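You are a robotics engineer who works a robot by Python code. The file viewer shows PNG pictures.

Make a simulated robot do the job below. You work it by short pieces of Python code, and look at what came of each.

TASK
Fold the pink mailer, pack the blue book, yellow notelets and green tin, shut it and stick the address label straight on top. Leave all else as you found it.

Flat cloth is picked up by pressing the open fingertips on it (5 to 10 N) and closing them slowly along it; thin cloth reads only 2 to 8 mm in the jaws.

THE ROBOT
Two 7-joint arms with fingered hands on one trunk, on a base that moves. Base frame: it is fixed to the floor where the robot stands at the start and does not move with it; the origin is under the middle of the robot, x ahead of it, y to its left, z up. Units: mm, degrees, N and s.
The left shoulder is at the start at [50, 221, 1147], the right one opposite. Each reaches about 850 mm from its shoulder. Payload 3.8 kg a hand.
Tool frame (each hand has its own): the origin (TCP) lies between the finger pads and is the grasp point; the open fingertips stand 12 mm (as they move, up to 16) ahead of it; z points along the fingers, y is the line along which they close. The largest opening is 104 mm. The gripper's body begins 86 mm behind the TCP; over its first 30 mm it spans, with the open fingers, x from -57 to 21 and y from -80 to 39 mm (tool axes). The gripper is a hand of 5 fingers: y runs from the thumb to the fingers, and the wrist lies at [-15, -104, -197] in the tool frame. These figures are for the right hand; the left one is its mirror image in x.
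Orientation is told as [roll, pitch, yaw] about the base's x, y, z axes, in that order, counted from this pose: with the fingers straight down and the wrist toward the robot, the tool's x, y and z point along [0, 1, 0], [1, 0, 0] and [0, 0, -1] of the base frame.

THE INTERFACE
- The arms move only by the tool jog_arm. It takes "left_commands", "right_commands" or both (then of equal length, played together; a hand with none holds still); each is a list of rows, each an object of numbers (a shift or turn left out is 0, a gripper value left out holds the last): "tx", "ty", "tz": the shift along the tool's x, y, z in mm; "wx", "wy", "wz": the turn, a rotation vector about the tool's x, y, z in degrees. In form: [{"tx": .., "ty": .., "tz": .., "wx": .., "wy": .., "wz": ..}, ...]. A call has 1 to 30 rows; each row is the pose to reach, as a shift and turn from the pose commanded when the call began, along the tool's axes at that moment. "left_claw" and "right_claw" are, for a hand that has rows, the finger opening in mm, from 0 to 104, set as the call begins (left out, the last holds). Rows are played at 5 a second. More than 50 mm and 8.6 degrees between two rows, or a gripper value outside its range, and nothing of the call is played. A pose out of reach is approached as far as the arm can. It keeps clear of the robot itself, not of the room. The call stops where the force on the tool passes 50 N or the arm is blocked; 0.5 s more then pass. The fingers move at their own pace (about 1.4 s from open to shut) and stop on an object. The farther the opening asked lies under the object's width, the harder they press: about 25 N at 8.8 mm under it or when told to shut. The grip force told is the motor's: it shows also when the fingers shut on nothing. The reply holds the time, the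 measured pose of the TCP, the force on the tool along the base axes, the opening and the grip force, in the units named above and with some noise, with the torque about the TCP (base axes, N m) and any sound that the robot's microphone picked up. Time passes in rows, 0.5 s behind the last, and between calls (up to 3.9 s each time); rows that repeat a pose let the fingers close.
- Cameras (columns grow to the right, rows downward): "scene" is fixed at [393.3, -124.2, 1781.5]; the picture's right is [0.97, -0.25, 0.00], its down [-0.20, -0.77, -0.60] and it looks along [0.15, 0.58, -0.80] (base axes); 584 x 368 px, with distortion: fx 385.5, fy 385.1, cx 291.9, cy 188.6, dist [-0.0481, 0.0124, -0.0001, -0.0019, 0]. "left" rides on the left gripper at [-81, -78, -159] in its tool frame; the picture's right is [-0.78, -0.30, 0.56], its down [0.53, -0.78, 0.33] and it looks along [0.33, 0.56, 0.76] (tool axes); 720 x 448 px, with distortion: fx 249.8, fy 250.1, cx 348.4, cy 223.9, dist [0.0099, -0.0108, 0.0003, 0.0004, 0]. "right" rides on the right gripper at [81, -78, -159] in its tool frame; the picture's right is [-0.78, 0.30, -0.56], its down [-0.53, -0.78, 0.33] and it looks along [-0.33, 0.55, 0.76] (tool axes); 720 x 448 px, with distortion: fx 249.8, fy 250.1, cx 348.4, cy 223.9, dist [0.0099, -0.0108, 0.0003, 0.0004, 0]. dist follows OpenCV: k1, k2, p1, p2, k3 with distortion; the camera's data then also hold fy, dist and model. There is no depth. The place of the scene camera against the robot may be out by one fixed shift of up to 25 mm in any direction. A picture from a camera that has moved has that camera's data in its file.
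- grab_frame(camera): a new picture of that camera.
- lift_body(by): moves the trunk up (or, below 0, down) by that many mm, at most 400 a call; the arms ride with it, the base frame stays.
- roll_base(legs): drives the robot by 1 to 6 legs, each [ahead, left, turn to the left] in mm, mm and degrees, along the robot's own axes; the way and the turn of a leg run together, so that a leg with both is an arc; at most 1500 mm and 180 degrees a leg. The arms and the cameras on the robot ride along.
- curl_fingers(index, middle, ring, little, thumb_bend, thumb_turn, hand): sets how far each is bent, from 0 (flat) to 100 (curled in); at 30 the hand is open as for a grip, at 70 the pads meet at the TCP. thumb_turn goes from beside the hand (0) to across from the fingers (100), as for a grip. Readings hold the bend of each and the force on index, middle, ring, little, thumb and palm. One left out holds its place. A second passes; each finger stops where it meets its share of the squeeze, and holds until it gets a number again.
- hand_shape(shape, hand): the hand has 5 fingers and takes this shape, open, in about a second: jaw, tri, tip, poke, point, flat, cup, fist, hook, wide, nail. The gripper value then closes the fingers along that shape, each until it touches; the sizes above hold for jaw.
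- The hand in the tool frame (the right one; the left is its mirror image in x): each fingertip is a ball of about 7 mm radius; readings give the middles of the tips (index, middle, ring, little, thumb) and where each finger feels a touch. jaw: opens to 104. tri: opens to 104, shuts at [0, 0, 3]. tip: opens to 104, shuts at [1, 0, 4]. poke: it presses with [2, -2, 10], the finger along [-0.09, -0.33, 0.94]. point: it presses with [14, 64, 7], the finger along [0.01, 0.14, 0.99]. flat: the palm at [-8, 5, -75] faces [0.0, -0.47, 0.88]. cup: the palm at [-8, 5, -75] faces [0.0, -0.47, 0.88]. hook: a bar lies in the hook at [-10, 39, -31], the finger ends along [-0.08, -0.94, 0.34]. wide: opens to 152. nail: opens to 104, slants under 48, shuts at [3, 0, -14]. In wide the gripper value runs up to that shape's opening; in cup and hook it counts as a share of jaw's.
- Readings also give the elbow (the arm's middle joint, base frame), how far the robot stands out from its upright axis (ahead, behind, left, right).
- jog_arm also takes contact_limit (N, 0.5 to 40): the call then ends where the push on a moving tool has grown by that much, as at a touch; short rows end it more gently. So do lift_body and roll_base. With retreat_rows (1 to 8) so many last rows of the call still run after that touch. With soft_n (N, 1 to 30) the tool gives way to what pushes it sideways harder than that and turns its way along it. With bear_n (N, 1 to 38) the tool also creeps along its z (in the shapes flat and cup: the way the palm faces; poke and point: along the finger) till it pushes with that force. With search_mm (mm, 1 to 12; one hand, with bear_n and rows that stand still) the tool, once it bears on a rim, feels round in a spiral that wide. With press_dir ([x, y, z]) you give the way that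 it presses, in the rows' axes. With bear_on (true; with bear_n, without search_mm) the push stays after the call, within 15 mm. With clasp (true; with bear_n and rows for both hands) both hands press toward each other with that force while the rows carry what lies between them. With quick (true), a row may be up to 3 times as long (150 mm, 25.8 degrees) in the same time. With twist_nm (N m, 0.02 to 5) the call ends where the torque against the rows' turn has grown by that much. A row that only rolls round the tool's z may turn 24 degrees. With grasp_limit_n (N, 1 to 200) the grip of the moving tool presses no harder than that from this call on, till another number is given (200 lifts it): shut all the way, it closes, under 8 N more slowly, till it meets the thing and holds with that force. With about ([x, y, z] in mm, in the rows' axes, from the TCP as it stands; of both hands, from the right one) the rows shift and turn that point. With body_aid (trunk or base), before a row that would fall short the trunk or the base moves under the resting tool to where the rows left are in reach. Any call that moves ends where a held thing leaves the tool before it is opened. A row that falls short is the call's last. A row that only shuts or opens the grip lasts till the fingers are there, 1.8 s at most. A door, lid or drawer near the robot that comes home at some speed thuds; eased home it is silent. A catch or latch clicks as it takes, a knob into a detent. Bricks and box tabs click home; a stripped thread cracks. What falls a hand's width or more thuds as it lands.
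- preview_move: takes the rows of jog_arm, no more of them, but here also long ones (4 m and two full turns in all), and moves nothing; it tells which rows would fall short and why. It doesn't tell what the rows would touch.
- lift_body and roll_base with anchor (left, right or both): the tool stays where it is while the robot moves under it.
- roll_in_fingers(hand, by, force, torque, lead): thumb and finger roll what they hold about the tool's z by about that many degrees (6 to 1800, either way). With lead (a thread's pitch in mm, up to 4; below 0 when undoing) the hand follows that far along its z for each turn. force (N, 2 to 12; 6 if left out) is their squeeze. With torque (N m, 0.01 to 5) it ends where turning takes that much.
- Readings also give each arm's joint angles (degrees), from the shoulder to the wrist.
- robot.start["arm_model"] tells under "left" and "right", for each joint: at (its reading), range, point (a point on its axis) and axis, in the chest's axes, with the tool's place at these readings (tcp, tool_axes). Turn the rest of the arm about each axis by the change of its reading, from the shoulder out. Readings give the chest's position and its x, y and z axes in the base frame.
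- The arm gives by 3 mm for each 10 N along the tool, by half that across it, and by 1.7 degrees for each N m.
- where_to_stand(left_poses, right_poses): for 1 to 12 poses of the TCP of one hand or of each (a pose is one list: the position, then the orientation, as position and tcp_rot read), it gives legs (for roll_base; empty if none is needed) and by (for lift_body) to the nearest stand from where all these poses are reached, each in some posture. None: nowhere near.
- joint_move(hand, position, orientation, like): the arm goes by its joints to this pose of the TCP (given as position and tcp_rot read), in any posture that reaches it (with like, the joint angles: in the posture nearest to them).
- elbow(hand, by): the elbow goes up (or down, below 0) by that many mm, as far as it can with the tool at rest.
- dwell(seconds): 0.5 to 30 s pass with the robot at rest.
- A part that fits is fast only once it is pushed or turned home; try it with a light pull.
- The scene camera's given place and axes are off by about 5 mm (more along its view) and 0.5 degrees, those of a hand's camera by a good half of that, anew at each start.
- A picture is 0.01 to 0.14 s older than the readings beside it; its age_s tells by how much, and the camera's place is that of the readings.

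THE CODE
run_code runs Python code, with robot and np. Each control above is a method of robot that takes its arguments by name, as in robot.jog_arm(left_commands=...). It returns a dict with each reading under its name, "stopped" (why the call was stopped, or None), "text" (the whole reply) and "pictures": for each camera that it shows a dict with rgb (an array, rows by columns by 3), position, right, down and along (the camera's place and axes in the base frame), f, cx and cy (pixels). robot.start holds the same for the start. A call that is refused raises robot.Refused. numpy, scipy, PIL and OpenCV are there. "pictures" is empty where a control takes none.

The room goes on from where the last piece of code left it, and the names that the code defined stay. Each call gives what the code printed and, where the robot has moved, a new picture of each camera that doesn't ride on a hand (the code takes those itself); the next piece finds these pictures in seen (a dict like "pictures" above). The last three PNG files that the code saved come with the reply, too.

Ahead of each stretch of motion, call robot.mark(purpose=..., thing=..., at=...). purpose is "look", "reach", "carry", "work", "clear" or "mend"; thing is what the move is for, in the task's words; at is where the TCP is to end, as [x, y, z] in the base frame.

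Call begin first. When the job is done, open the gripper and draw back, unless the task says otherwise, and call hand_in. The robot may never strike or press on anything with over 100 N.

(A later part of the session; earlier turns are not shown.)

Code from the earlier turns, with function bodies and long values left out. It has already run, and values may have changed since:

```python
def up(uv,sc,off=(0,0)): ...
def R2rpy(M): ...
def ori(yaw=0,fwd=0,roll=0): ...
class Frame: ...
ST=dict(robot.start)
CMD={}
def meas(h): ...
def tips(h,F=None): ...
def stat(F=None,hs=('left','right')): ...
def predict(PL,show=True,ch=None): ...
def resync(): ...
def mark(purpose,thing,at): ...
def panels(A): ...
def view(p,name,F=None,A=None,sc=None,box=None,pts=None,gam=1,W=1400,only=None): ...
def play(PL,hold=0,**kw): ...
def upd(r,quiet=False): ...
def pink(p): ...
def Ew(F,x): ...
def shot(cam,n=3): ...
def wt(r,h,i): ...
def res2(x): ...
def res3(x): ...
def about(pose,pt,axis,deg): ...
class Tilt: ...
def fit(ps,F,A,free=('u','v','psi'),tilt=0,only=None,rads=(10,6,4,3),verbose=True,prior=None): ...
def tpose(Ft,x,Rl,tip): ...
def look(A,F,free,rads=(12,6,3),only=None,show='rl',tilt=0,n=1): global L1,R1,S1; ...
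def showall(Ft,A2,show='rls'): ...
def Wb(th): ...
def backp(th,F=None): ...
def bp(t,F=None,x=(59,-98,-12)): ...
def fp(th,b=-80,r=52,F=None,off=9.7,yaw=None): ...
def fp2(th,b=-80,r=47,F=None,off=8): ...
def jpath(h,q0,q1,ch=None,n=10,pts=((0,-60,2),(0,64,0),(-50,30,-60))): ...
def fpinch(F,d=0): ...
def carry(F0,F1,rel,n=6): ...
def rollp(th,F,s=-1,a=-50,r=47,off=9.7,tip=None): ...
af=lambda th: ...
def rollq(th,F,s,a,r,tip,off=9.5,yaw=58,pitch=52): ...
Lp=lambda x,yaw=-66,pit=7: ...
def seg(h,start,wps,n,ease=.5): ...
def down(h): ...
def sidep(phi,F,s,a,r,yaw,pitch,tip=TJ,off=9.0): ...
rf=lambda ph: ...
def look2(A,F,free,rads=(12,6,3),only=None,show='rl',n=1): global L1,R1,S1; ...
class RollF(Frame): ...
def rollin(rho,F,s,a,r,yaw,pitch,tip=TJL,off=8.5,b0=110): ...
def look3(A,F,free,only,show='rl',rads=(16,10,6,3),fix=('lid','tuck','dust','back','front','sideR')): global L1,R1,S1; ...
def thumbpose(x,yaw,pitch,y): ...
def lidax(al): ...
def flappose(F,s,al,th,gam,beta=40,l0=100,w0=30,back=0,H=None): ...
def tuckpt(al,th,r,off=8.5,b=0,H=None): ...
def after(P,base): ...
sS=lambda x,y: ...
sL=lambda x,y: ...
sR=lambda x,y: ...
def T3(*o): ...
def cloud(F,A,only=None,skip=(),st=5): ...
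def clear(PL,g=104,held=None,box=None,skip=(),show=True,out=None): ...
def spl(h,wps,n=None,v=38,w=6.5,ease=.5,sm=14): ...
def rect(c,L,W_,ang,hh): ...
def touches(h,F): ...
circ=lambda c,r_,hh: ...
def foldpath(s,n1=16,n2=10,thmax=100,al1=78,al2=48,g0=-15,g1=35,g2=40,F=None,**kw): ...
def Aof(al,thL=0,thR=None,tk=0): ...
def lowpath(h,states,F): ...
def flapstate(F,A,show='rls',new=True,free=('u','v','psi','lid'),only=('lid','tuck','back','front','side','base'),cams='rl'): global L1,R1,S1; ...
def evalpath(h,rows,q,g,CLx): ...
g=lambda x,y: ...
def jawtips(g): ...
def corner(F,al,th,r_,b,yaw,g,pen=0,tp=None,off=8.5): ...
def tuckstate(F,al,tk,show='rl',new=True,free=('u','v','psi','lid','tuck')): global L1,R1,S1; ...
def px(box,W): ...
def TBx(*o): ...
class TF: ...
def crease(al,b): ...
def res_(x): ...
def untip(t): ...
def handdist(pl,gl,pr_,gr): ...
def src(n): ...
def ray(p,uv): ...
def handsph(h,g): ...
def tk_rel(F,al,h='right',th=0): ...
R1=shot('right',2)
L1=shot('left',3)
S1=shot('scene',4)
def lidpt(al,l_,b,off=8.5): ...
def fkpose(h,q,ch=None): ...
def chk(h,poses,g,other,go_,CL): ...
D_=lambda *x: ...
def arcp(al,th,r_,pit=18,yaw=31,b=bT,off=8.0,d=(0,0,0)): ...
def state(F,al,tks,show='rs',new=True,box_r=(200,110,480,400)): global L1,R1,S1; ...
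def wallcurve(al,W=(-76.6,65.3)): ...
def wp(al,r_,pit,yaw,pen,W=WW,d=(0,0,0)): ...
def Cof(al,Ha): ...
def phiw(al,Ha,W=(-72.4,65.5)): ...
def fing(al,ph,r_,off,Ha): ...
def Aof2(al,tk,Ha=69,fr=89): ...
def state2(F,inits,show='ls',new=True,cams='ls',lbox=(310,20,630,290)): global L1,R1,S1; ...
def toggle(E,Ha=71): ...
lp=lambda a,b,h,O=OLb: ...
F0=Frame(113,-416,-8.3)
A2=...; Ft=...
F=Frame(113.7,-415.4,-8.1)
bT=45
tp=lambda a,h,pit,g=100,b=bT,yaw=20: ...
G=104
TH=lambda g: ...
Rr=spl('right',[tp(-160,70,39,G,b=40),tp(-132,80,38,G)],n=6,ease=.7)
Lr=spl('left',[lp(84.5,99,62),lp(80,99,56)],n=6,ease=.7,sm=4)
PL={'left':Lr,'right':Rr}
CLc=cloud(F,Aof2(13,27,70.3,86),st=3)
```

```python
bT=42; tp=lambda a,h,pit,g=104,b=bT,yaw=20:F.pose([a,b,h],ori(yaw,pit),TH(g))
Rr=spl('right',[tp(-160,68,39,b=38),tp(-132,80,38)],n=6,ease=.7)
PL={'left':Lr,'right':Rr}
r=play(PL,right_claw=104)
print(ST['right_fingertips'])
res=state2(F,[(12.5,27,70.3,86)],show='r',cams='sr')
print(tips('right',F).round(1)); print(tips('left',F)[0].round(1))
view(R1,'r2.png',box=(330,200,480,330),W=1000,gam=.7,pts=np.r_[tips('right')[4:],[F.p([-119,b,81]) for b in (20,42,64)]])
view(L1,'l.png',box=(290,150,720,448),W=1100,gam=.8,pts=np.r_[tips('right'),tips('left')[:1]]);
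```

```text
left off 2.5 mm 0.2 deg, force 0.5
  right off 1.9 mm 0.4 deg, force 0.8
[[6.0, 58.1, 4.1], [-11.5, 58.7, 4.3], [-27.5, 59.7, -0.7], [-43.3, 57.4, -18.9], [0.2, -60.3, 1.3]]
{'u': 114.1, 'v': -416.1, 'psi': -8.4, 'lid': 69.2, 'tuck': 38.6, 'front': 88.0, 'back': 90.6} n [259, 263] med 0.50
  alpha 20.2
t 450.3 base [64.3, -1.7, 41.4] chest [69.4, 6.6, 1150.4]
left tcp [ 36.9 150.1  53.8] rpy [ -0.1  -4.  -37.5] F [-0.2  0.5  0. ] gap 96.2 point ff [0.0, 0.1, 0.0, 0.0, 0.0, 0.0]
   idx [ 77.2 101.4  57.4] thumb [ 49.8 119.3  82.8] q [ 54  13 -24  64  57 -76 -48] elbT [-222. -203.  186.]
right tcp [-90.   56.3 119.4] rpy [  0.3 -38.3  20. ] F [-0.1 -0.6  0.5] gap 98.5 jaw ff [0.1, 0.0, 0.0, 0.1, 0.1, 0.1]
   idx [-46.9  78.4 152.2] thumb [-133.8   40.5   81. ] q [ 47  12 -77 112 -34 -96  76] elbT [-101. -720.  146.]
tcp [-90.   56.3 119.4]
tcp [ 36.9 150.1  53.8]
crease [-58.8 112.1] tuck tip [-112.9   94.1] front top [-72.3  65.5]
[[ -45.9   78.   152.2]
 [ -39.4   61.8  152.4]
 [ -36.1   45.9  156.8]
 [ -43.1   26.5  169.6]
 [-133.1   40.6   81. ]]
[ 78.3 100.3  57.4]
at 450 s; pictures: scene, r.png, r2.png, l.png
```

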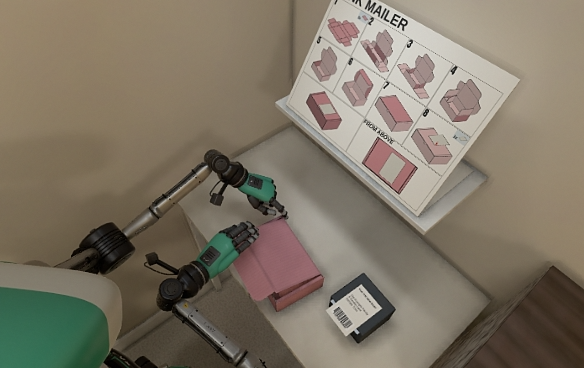

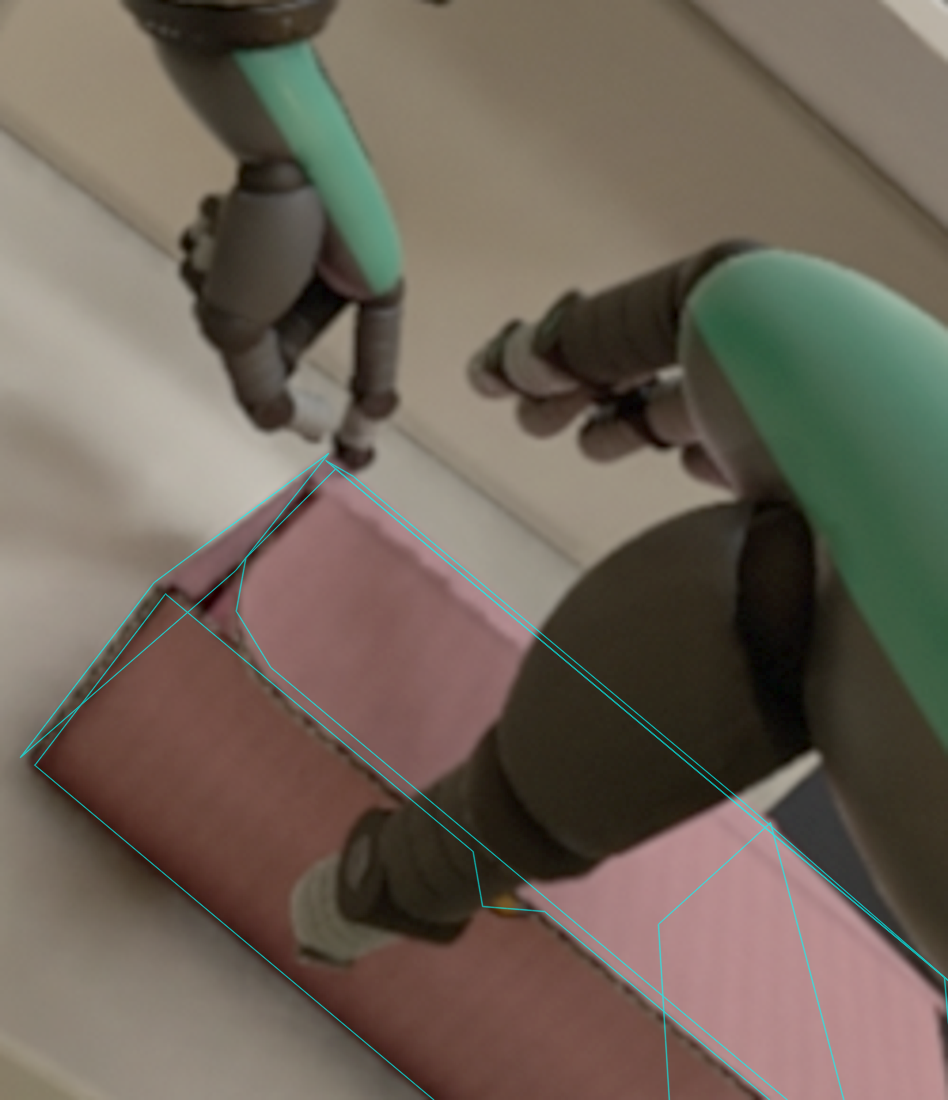

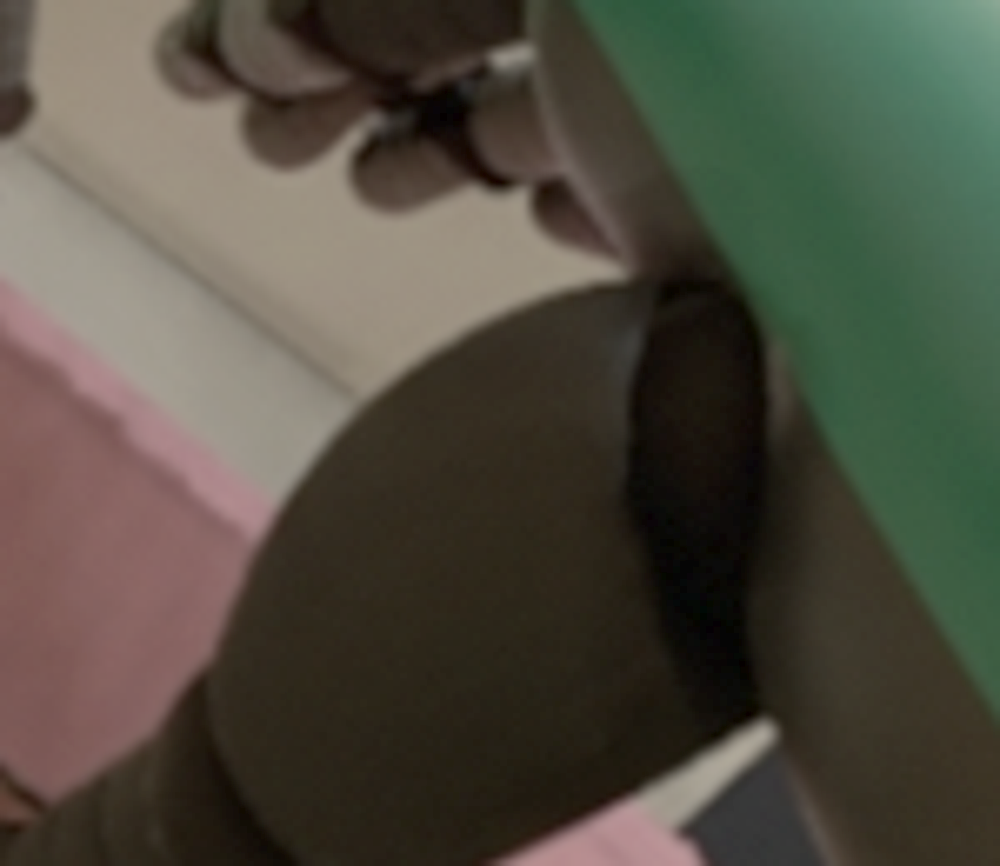

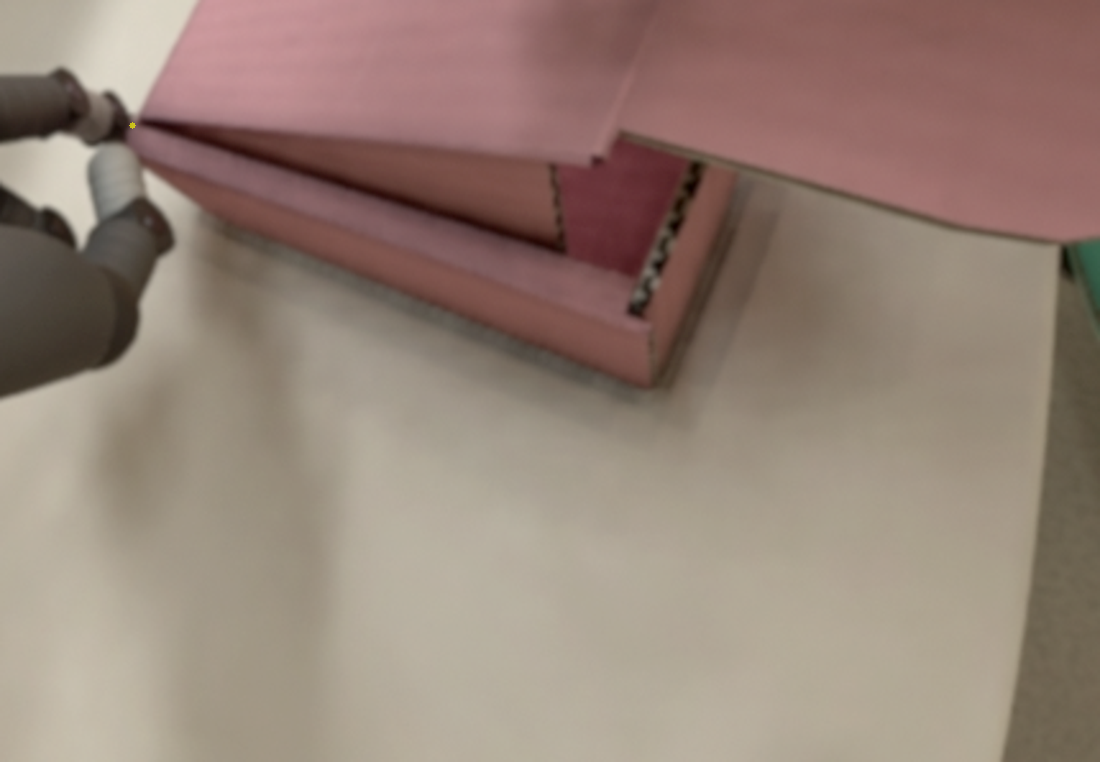

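```python
def edgefit(F,al0s,tk0=27,new=True,cams='sr'):
    global R1,L1,S1
    if new: R1=shot('right',2); L1=shot('left',2); S1=shot('scene',2)
    P=[{'r':R1,'l':L1,'s':S1}[c] for c in cams]
    for al0 in al0s:
        F2,A2,Ft=fit(P,F,Aof2(al0,tk0,70.3,86.5),('lid','tuck'),rads=(4,3,2,2),only=('lid','tuck'))
        T_=panels(A2)['tuck']; print('  alpha %.1f'%(180-A2['back']-A2['lid']),'crease',T_[0,[0,2]].round(1),'tip',T_[4,[0,2]].round(1))
    return F2,A2,Ft
F2,A2,Ft=edgefit(F,(13,15,18,16.5),new=False)
# lid corner seen by left camera, on plane b=97
sc_=1100/430
def onb(pic,uv,F,b):
    o,d=ray(pic,uv); o=F.inv(o); d=d@F.R; return (o+d*(b-o[1])/d[1]).round(1)
print('corner',onb(L1,(290+603/sc_,150+157/sc_),F,97),'hinge',onb(L1,(290+141/sc_,150+120/sc_),F,97),'wall corner',onb(L1,(290+650/sc_,150+325/sc_),F,110),onb(L1,(290+652/sc_,150+386/sc_),F,111))
view(R1,'r.png',Ft,A2,box=(250,190,480,420),W=1000,gam=.7,only=('lid','tuck','front','side'),pts=tips('right')[4:])
view(S1,'s.png',Ft,A2,box=(215,200,340,330),W=1000,gam=.8,only=('lid','tuck','front','side'));
```

```text
{'lid': 75.6, 'tuck': 26.5} n [86, 27] med 0.50
  alpha 14.6 crease [-61.8  99.5] tip [-117.6   87.8]
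{'lid': 75.5, 'tuck': 21.7} n [85, 33] med 0.50
  alpha 14.8 crease [-61.7  99.9] tip [-118.2   93.1]
{'lid': 70.1, 'tuck': 38.3} n [84, 82] med 0.75
  alpha 20.2 crease [-57.8 112. ] tip [-112.    94.3]
{'lid': 70.1, 'tuck': 38.3} n [84, 82] med 0.75
  alpha 20.2 crease [-57.8 112.1] tip [-112.    94.4]
corner [-61.   97.  101.5] hinge [78.5 97.  54.5] wall corner [-70.3 110.   65.6] [-70.6 111.    8.8]
at 450 s; pictures: r.png, s.png
```

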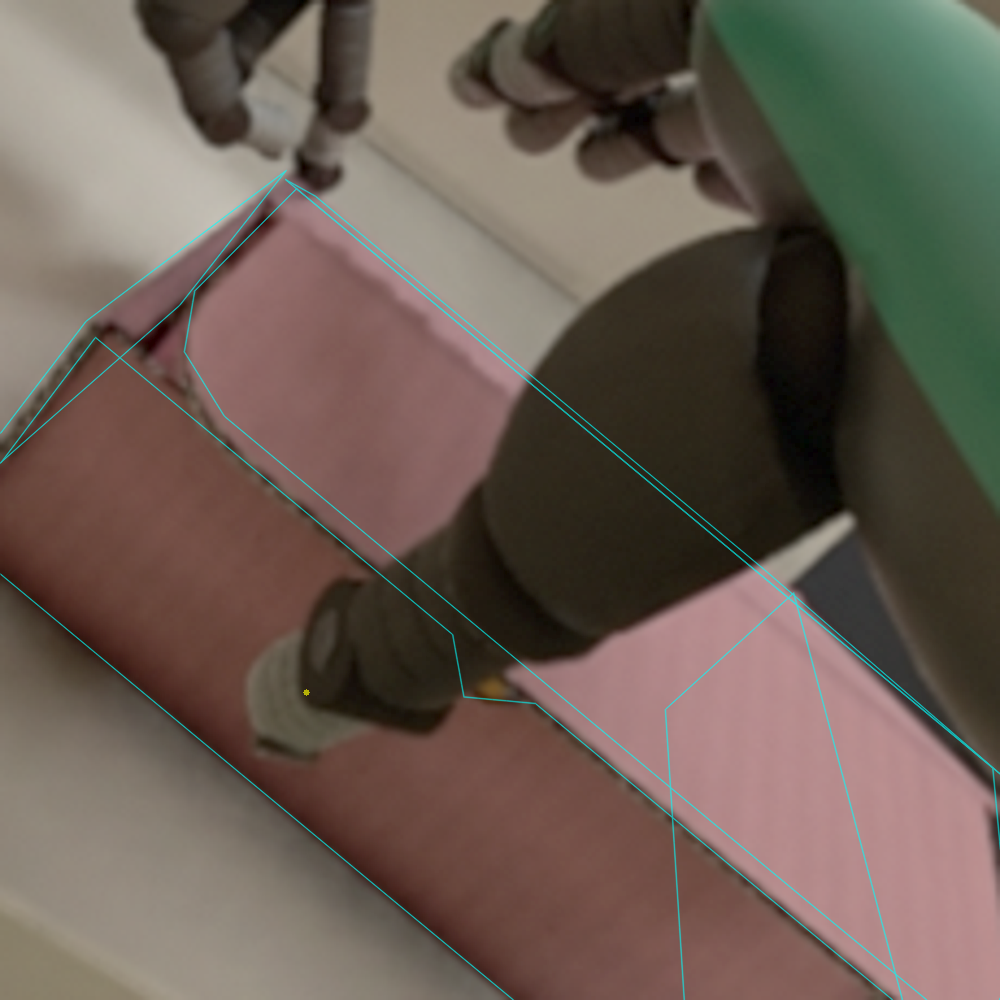

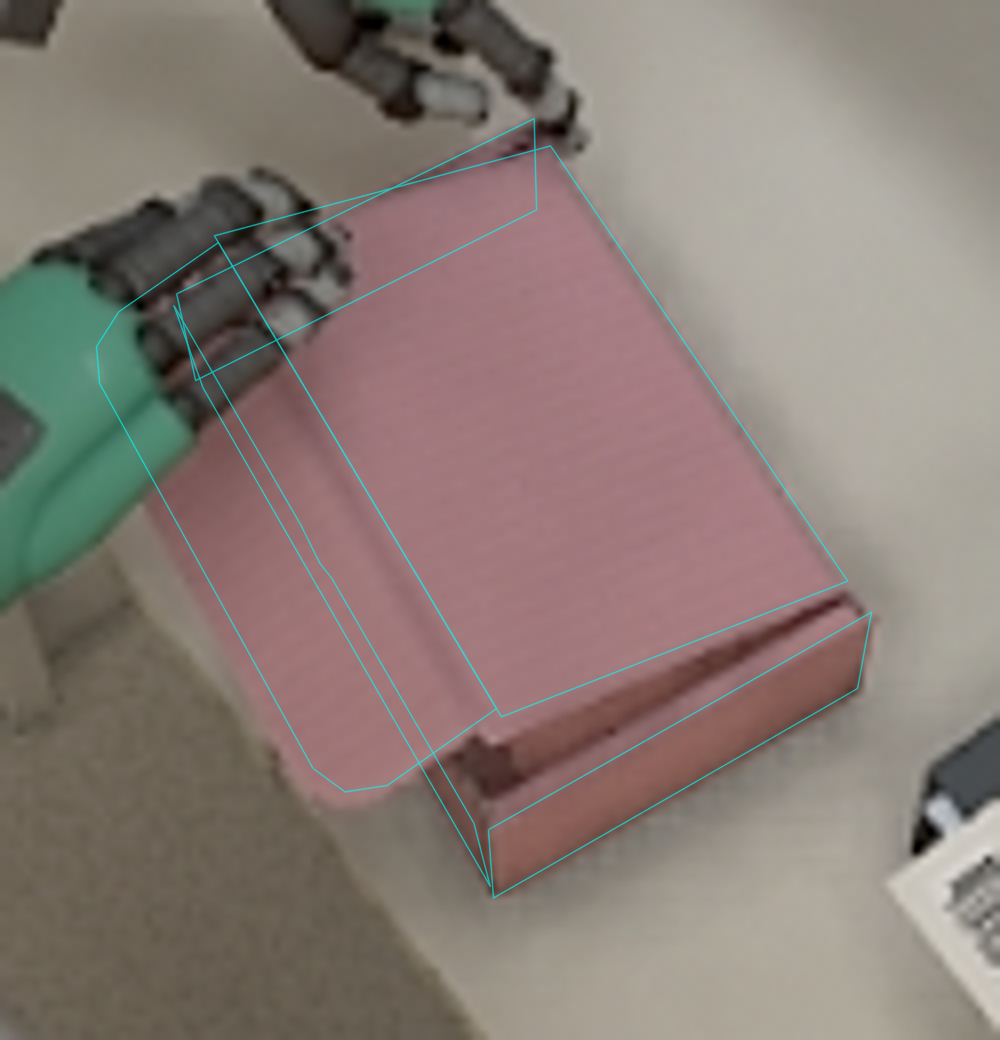

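```python
def ona(pic,uv,F,a):
    o,d=ray(pic,uv); o=F.inv(o); d=d@F.R; return (o+d*(a-o[0])/d[0]).round(1),(d[2]/d[0]).round(2)
sc_=1000/230
for uv in ((650,797),(800,925),(330,533),(270,485)):
    print(ona(R1,up(uv,sc_,(250,190)),F,-118.5))
sc_=8.0
def onh(pic,uv,F,h):
    o,d=ray(pic,uv); o=F.inv(o); d=d@F.R; return (o+d*(h-o[2])/d[2]).round(1)
for uv in ((200,605),(270,745)): print(onh(S1,up(uv,sc_,(215,200)),F,88))
```

```text
(array([-118.5,  -14.1,   94.9]), np.float64(-0.65))
(array([-118.5,  -45.3,   94.4]), np.float64(-0.66))
(array([-118.5,   51.3,   94.6]), np.float64(-0.66))
(array([-118.5,   63.4,   94.3]), np.float64(-0.66))
[-117.3   -8.2   88. ]
[-119.2  -60.5   88. ]
at 450 s; pictures: none, as the robot has not moved
```

```python
ps=[tp(-135,91,35),tp(-134,99.5,31.5),tp(-127,98.5,31),tp(-120,95.5,31.5),tp(-112,92,32.5),tp(-103,88.5,34),tp(-93,85.5,35.5),tp(-83,83.5,37)]
out=predict({'right':ps}); print([handdist(meas('left'),'pt',p_,104) for p_ in ps])
mark('work','tuck flap of the pink mailer',ps[-1][0])
r=play({'right':ps})
stat(F); touches('right',F); touches('left',F)
E=tips('right',F)[4][[0,2]]+[7,0]; al,th=toggle(E,72); print('toggle',E.round(1),round(al,1),round(th,1))
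res=state2(F,[(al,th,70.3,86)],show='rs',cams='srl')
view(L1,'l.png',res[0][2],res[0][1],box=(290,100,720,448),W=1100,gam=.8,pts=np.r_[tips('right'),tips('left')[:1]]);
```

```text
pred right 8 rows; err 0.0 q [ 49  15 -72 109 -29 -90  75] elb [ -90. -731.  152.] elb v -731.0 -709.0 wr v max -399.0 wr [-112. -409.  216.]
[np.float64(31.0), np.float64(31.0), np.float64(33.0), np.float64(34.0), np.float64(37.0), np.float64(40.0), np.float64(43.0), np.float64(45.0)]
  right off 2.2 mm 0.2 deg, force 5.5
t 452.4 base [64.3, -1.7, 41.4] chest [69.3, 6.4, 1150.8]
left tcp [ 39.  149.2  52.9] rpy [ -0.1  -3.9 -37.4] F [5.5 1.2 0. ] gap 0.0 point ff [4.6, 0.0, 0.1, 0.0, 0.0, 0.0]
   idx [ 83.2 100.7  58.6] thumb [ 52.  118.4  81.9] q [ 54  13 -24  64  56 -76 -47] elbT [-221. -199.  189.]
right tcp [-40.9  56.7 121. ] rpy [ -0.1 -37.   20.2] F [-4.8 -2.1  1.8] gap 103.6 jaw ff [0.1, 0.1, 0.1, 0.0, 5.2, 0.0]
   idx [  2.9  79.2 152.7] thumb [-86.9  40.2  82.6] q [ 48  15 -72 110 -29 -90  75] elbT [ -88. -731.  154.]
tcp [-40.9  56.7 121. ]
[-87.5  37.8 102. ] [ -2.1  10.6 -16.3] 5.2
tcp [ 39.  149.2  52.9]
[ 76.1 101.7  66.6] [-3.5 -5.7 -8.4] 4.6
toggle [-79.9  82.6] 28.4 84.4
{'u': 123.7, 'v': -417.2, 'psi': -6.5, 'lid': 59.9, 'tuck': 67.9, 'front': 94.7, 'back': 90.2} n [274, 155, 179] med 0.73
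  alpha 29.9
t 452.4 base [64.3, -1.7, 41.4] chest [69.3, 6.4, 1150.8]
left tcp [ 33.1 148.7  52.9] rpy [ -0.1  -3.9 -39. ] F [5.5 1.1 0. ] gap 0.0 point ff [4.6, 0.0, 0.1, 0.0, 0.0, 0.0]
   idx [75.9 98.9 58.6] thumb [ 45.2 117.5  81.9] q [ 54  13 -24  64  56 -76 -47] elbT [-221. -199.  189.]
right tcp [-49.3  58.5 121. ] rpy [ -0.1 -37.   18.6] F [-4.8 -1.9  1.8] gap 103.6 jaw ff [0.1, 0.1, 0.1, 0.0, 5.2, 0.0]
   idx [ -4.9  79.7 152.7] thumb [-95.9  43.3  82.6] q [ 48  15 -72 110 -29 -90  75] elbT [ -88. -731.  154.]
tcp [-49.3  58.5 121. ]
[-96.5  40.9 102. ] [ -2.1  10.6 -16.3] 5.2
tcp [ 33.1 148.7  52.9]
[ 68.9 100.1  66.6] [-3.5 -5.7 -8.4] 4.6
crease [-48.6 133. ] tuck tip [-93.5  97.8] front top [-64.8  65.3]
at 453 s; pictures: scene, r.png, s.png, l.png
```

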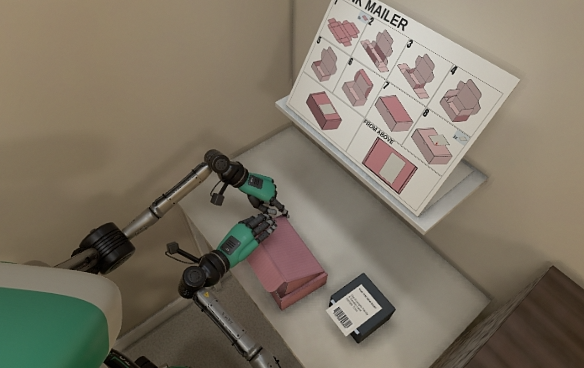

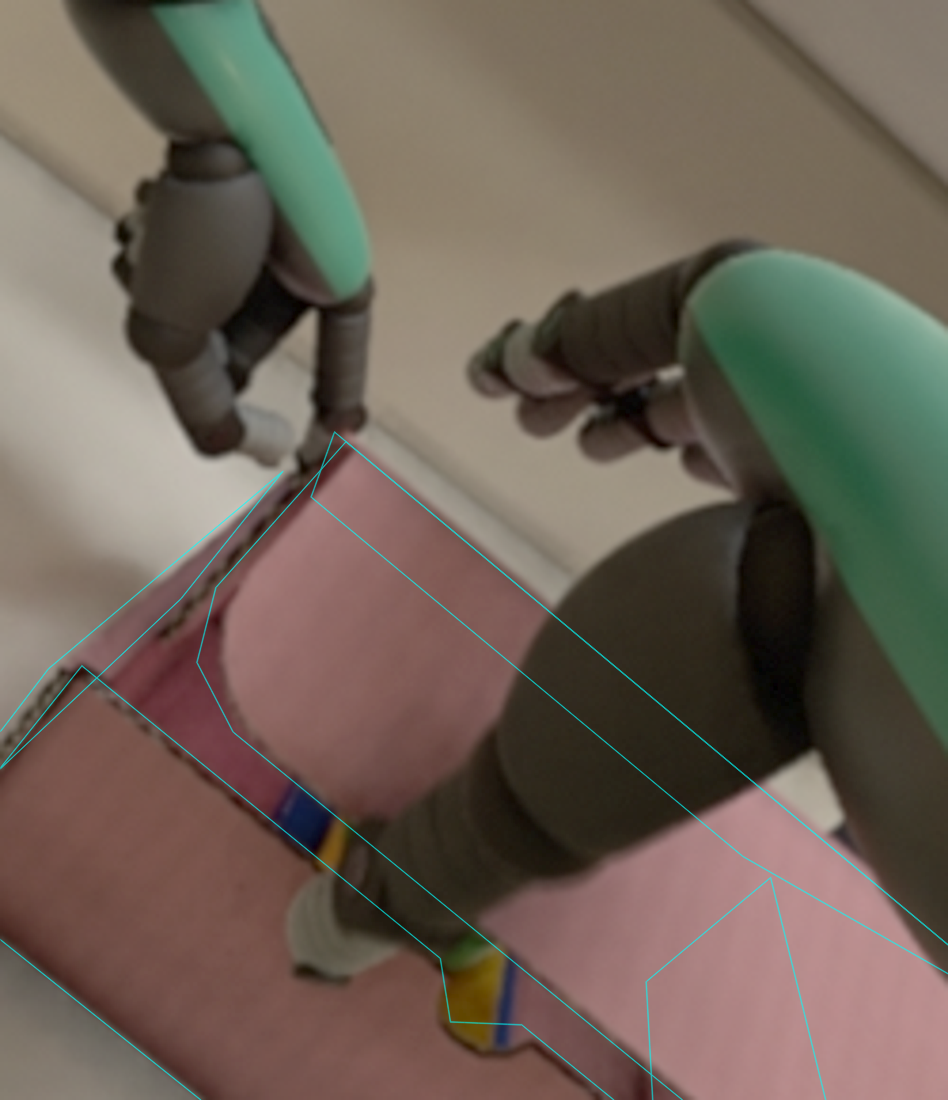

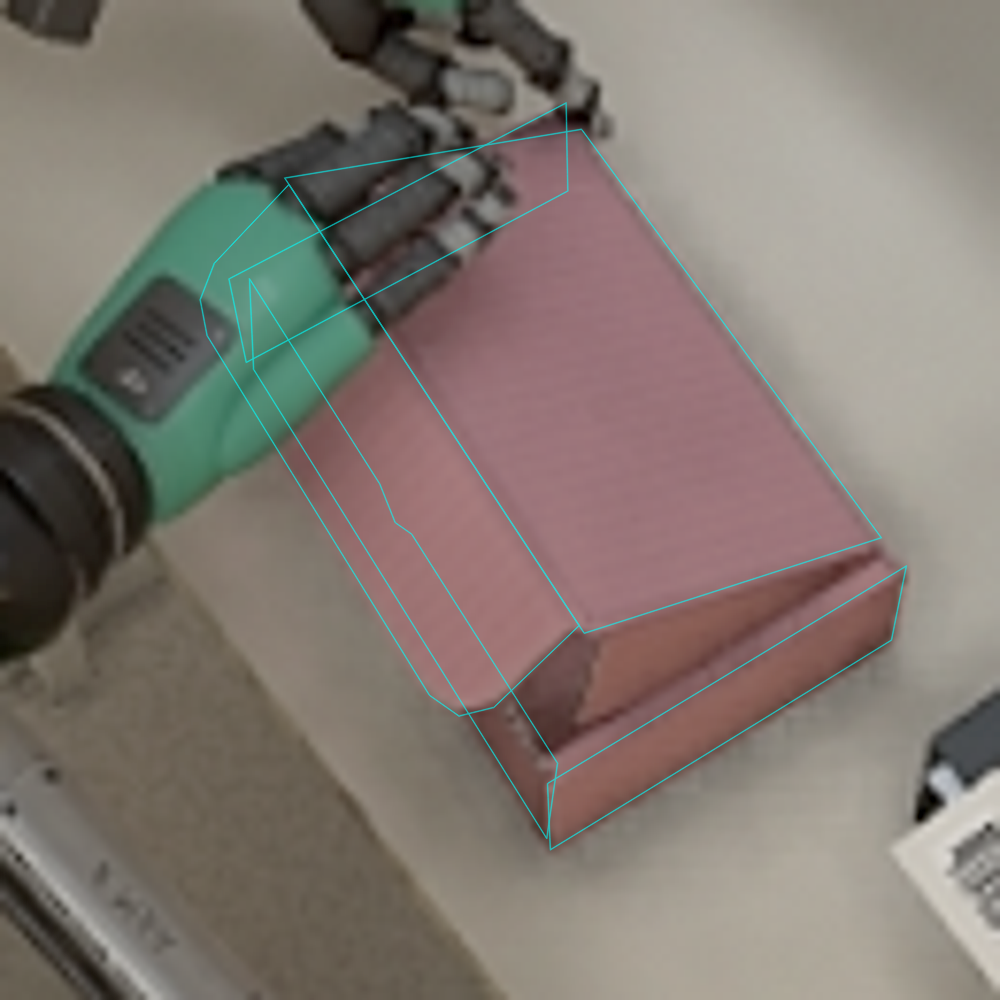

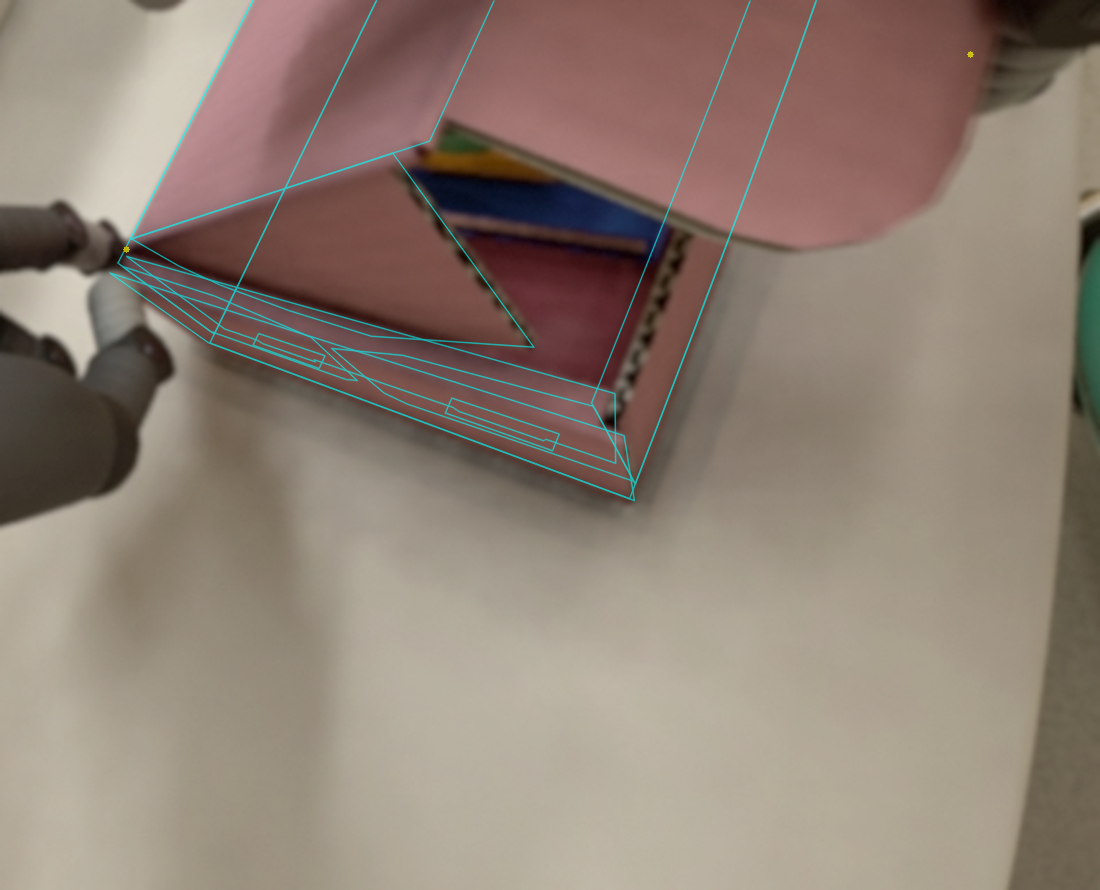

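```python
F=Frame(123.5,-417.2,-6.5)
cR=CMD['right']; t0=F.inv(cR[0]+cR[1]@TH(104)); print('cmd thumb',t0.round(1),R2rpy(F.R.T@cR[1]).round(1))
bT=float(t0[1]); tp=lambda a,h,pit,g=104,b=bT,yaw=18.5:F.pose([a,b,h],ori(yaw,pit),TH(g))
ps=[tp(-83,82.7,37),tp(-73,81.8,37),tp(-63,81,37),tp(-55,80.5,37),tp(-54,80.5,37),
    tp(-66,86,36),tp(-84,94,34),tp(-102,101,32),tp(-117,108,30),tp(-123,121,28),tp(-121,136,26),tp(-111,147,25),tp(-102,150,25)]
out=predict({'right':ps}); print([handdist(meas('left'),'pt',p_,104) for p_ in ps])
SJ=handsph('right',104)
for i,(al,th) in ((4,(39.3,106)),(9,(33,48)),(12,(35,45))):
    X=ps[i][0]+SJ[:,:3]@ps[i][1].T; c=cloud(F,Aof2(al,th,69,89),only=('lid','tuck','front','side')); d,k=c[0].query(X); d=d-SJ[:,3]-1.5; print(i,[(int(j),c[1][k[j]],round(d[j])) for j in np.argsort(d)[:4]])
```

```text
cmd thumb [-91.7  45.   83.5] [  0.  -37.   18.4]
pred right 13 rows; err 0.0 q [ 53  10 -61 112 -12 -99  63] elb [ -76. -699.  171.] elb v -738.0 -698.0 wr v max -400.0 wr [ -91. -401.  312.]
[np.float64(43.0), np.float64(40.0), np.float64(35.0), np.float64(32.0), np.float64(31.0), np.float64(37.0), np.float64(41.0), np.float64(41.0), np.float64(38.0), np.float64(37.0), np.float64(42.0), np.float64(51.0), np.float64(55.0)]
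4 [(19, 'tuck', -4), (18, 'tuck', 9), (20, 'tuck', 11), (23, 'lid', 25)]
9 [(18, 'tuck', 12), (19, 'tuck', 26), (0, 'tuck', 33), (5, 'lid', 35)]
12 [(18, 'tuck', 8), (19, 'tuck', 29), (20, 'tuck', 53), (0, 'lid', 60)]
at 453 s; pictures: none, as the robot has not moved
```

```python
mark('work','tuck flap of the pink mailer',ps[-1][0])
r=play({'right':ps})
F4,A4,Ft=None,None,None
R1=shot('right',2); L1=shot('left',2); S1=shot('scene',2)
stat(F); touches('right',F); touches('left',F)
view(R1,'r.png',box=(220,150,520,448),W=1000,gam=.7)
view(L1,'l.png',box=(290,60,720,448),W=1100,gam=.8)
view(S1,'s.png',box=(215,195,345,330),W=1000,gam=.8);
```

```text
t 455.9 base [64.3, -1.7, 41.4] chest [71.4, 5.7, 1152.0]
left tcp [ 32.  149.1  52.8] rpy [  0.   -4.  -39.4] F [-0.3 -0.1  0.4] gap 96.0 point ff [0.1, 0.1, 0.0, 0.1, 0.0, 0.0]
   idx [71.1 99.1 57. ] thumb [ 43.8 117.9  81.8] q [ 54  13 -24  64  57 -76 -48] elbT [-224. -203.  188.]
right tcp [-51.8  62.6 178.2] rpy [ -0.2 -25.2  18.7] F [-0.8  0.4 -0.3] gap 100.0 jaw ff [0.1, 0.1, 0.0, 0.1, 0.0, 0.0]
   idx [ -2.2  85.7 199.2] thumb [-101.9   46.2  151.6] q [ 53  10 -61 112 -13 -99  62] elbT [ -74. -697.  172.]
tcp [-51.8  62.6 178.2]
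tcp [ 32.  149.1  52.8]
at 456 s; pictures: scene, r.png, l.png, s.png
```

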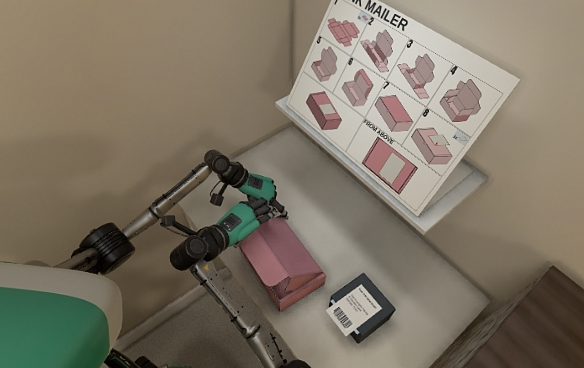

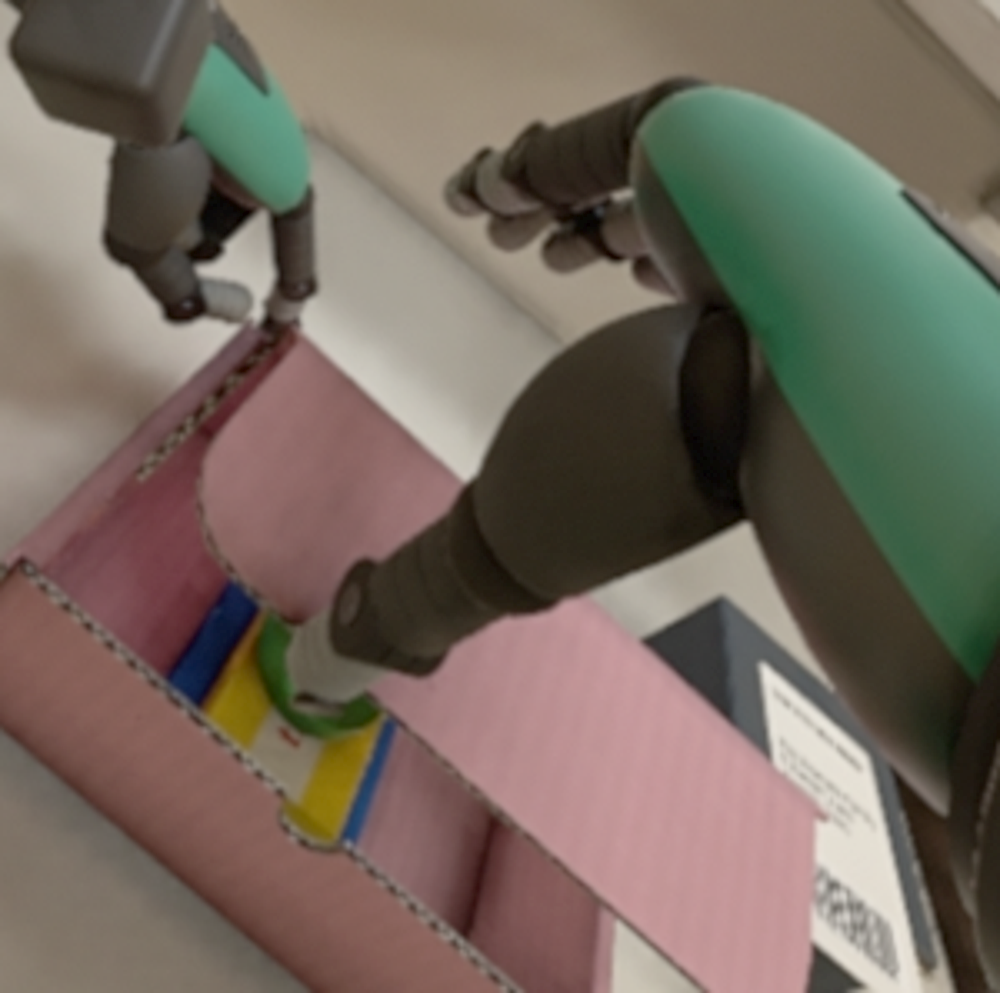

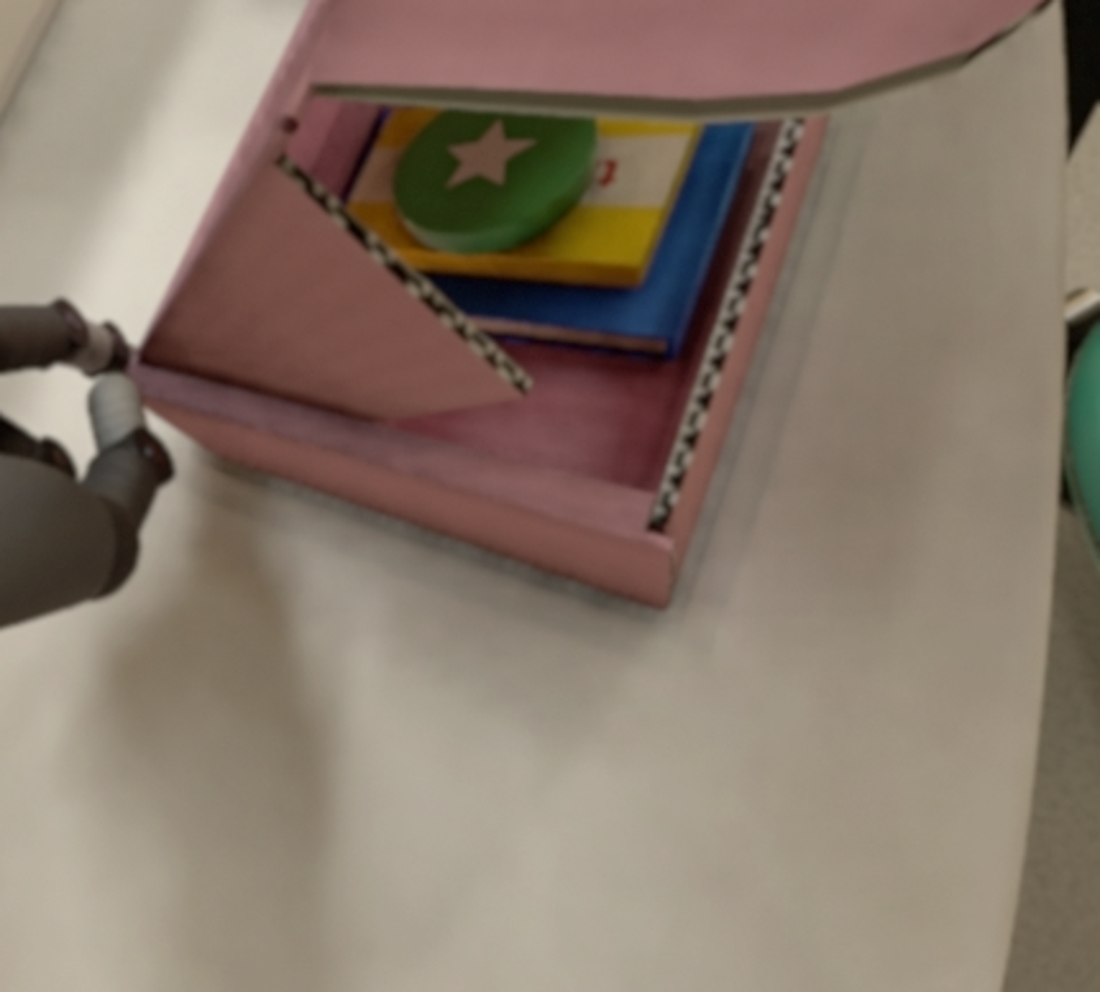

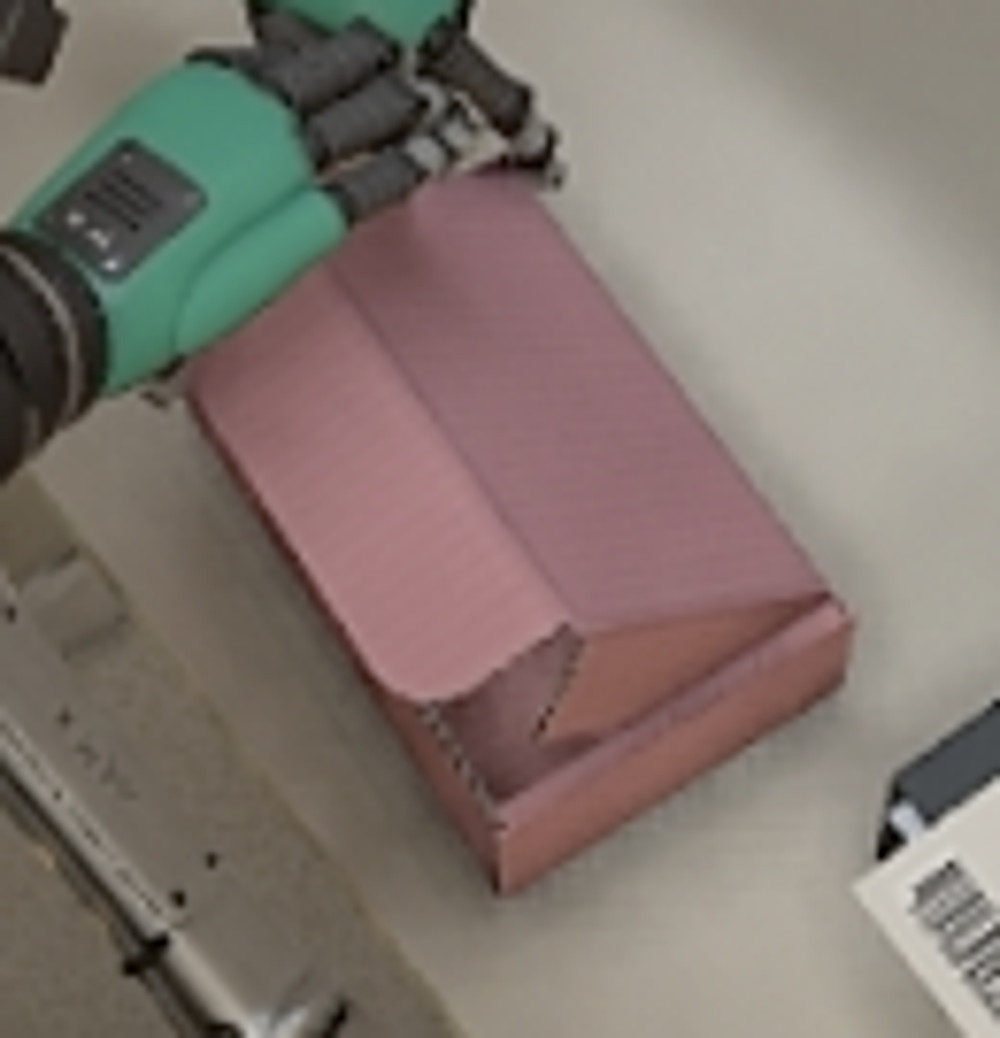

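```python
F0=Frame(119,-417,-6.5); best=None
for al0,tk0 in ((40,50),(43,55),(38,45),(42,48)):
    F2,A2,Ft=fit([R1,L1,S1],F0,Aof2(al0,tk0,70,88),('u','v','psi','lid','tuck'),rads=(8,5,3,2),only=('lid','tuck','back','front','side','base','dust'))
    T_=panels(A2)['tuck']; print('  alpha %.1f'%(180-A2['back']-A2['lid']),'crease',T_[0,[0,2]].round(1),'tip',T_[4,[0,2]].round(1))
view(R1,'r.png',Ft,A2,box=(200,150,520,448),W=1000,gam=.7,only=('lid','tuck','front','side','dust'))
view(L1,'l.png',Ft,A2,box=(290,60,720,448),W=1100,gam=.8,only=('lid','tuck','front','side','dust'))
view(S1,'s.png',Ft,A2,box=(215,195,345,330),W=1000,gam=.8,only=('lid','tuck','front','side','dust'));
```

```text
{'u': 117.1, 'v': -416.7, 'psi': -5.7, 'lid': 47.5, 'tuck': 58.4} n [230, 260, 318] med 0.65
  alpha 42.5 crease [-30.7 157.2] tip [-85.5 141.5]
{'u': 117.1, 'v': -416.7, 'psi': -5.7, 'lid': 47.5, 'tuck': 58.4} n [230, 260, 318] med 0.70
  alpha 42.5 crease [-30.7 157.2] tip [-85.5 141.5]
{'u': 117.1, 'v': -416.7, 'psi': -5.7, 'lid': 47.5, 'tuck': 58.5} n [232, 259, 318] med 0.64
  alpha 42.5 crease [-30.7 157.2] tip [-85.5 141.4]
{'u': 117.1, 'v': -416.7, 'psi': -5.7, 'lid': 47.5, 'tuck': 58.5} n [230, 260, 318] med 0.62
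  alpha 42.5 crease [-30.7 157.2] tip [-85.5 141.4]
at 456 s; pictures: r.png, l.png, s.png
```

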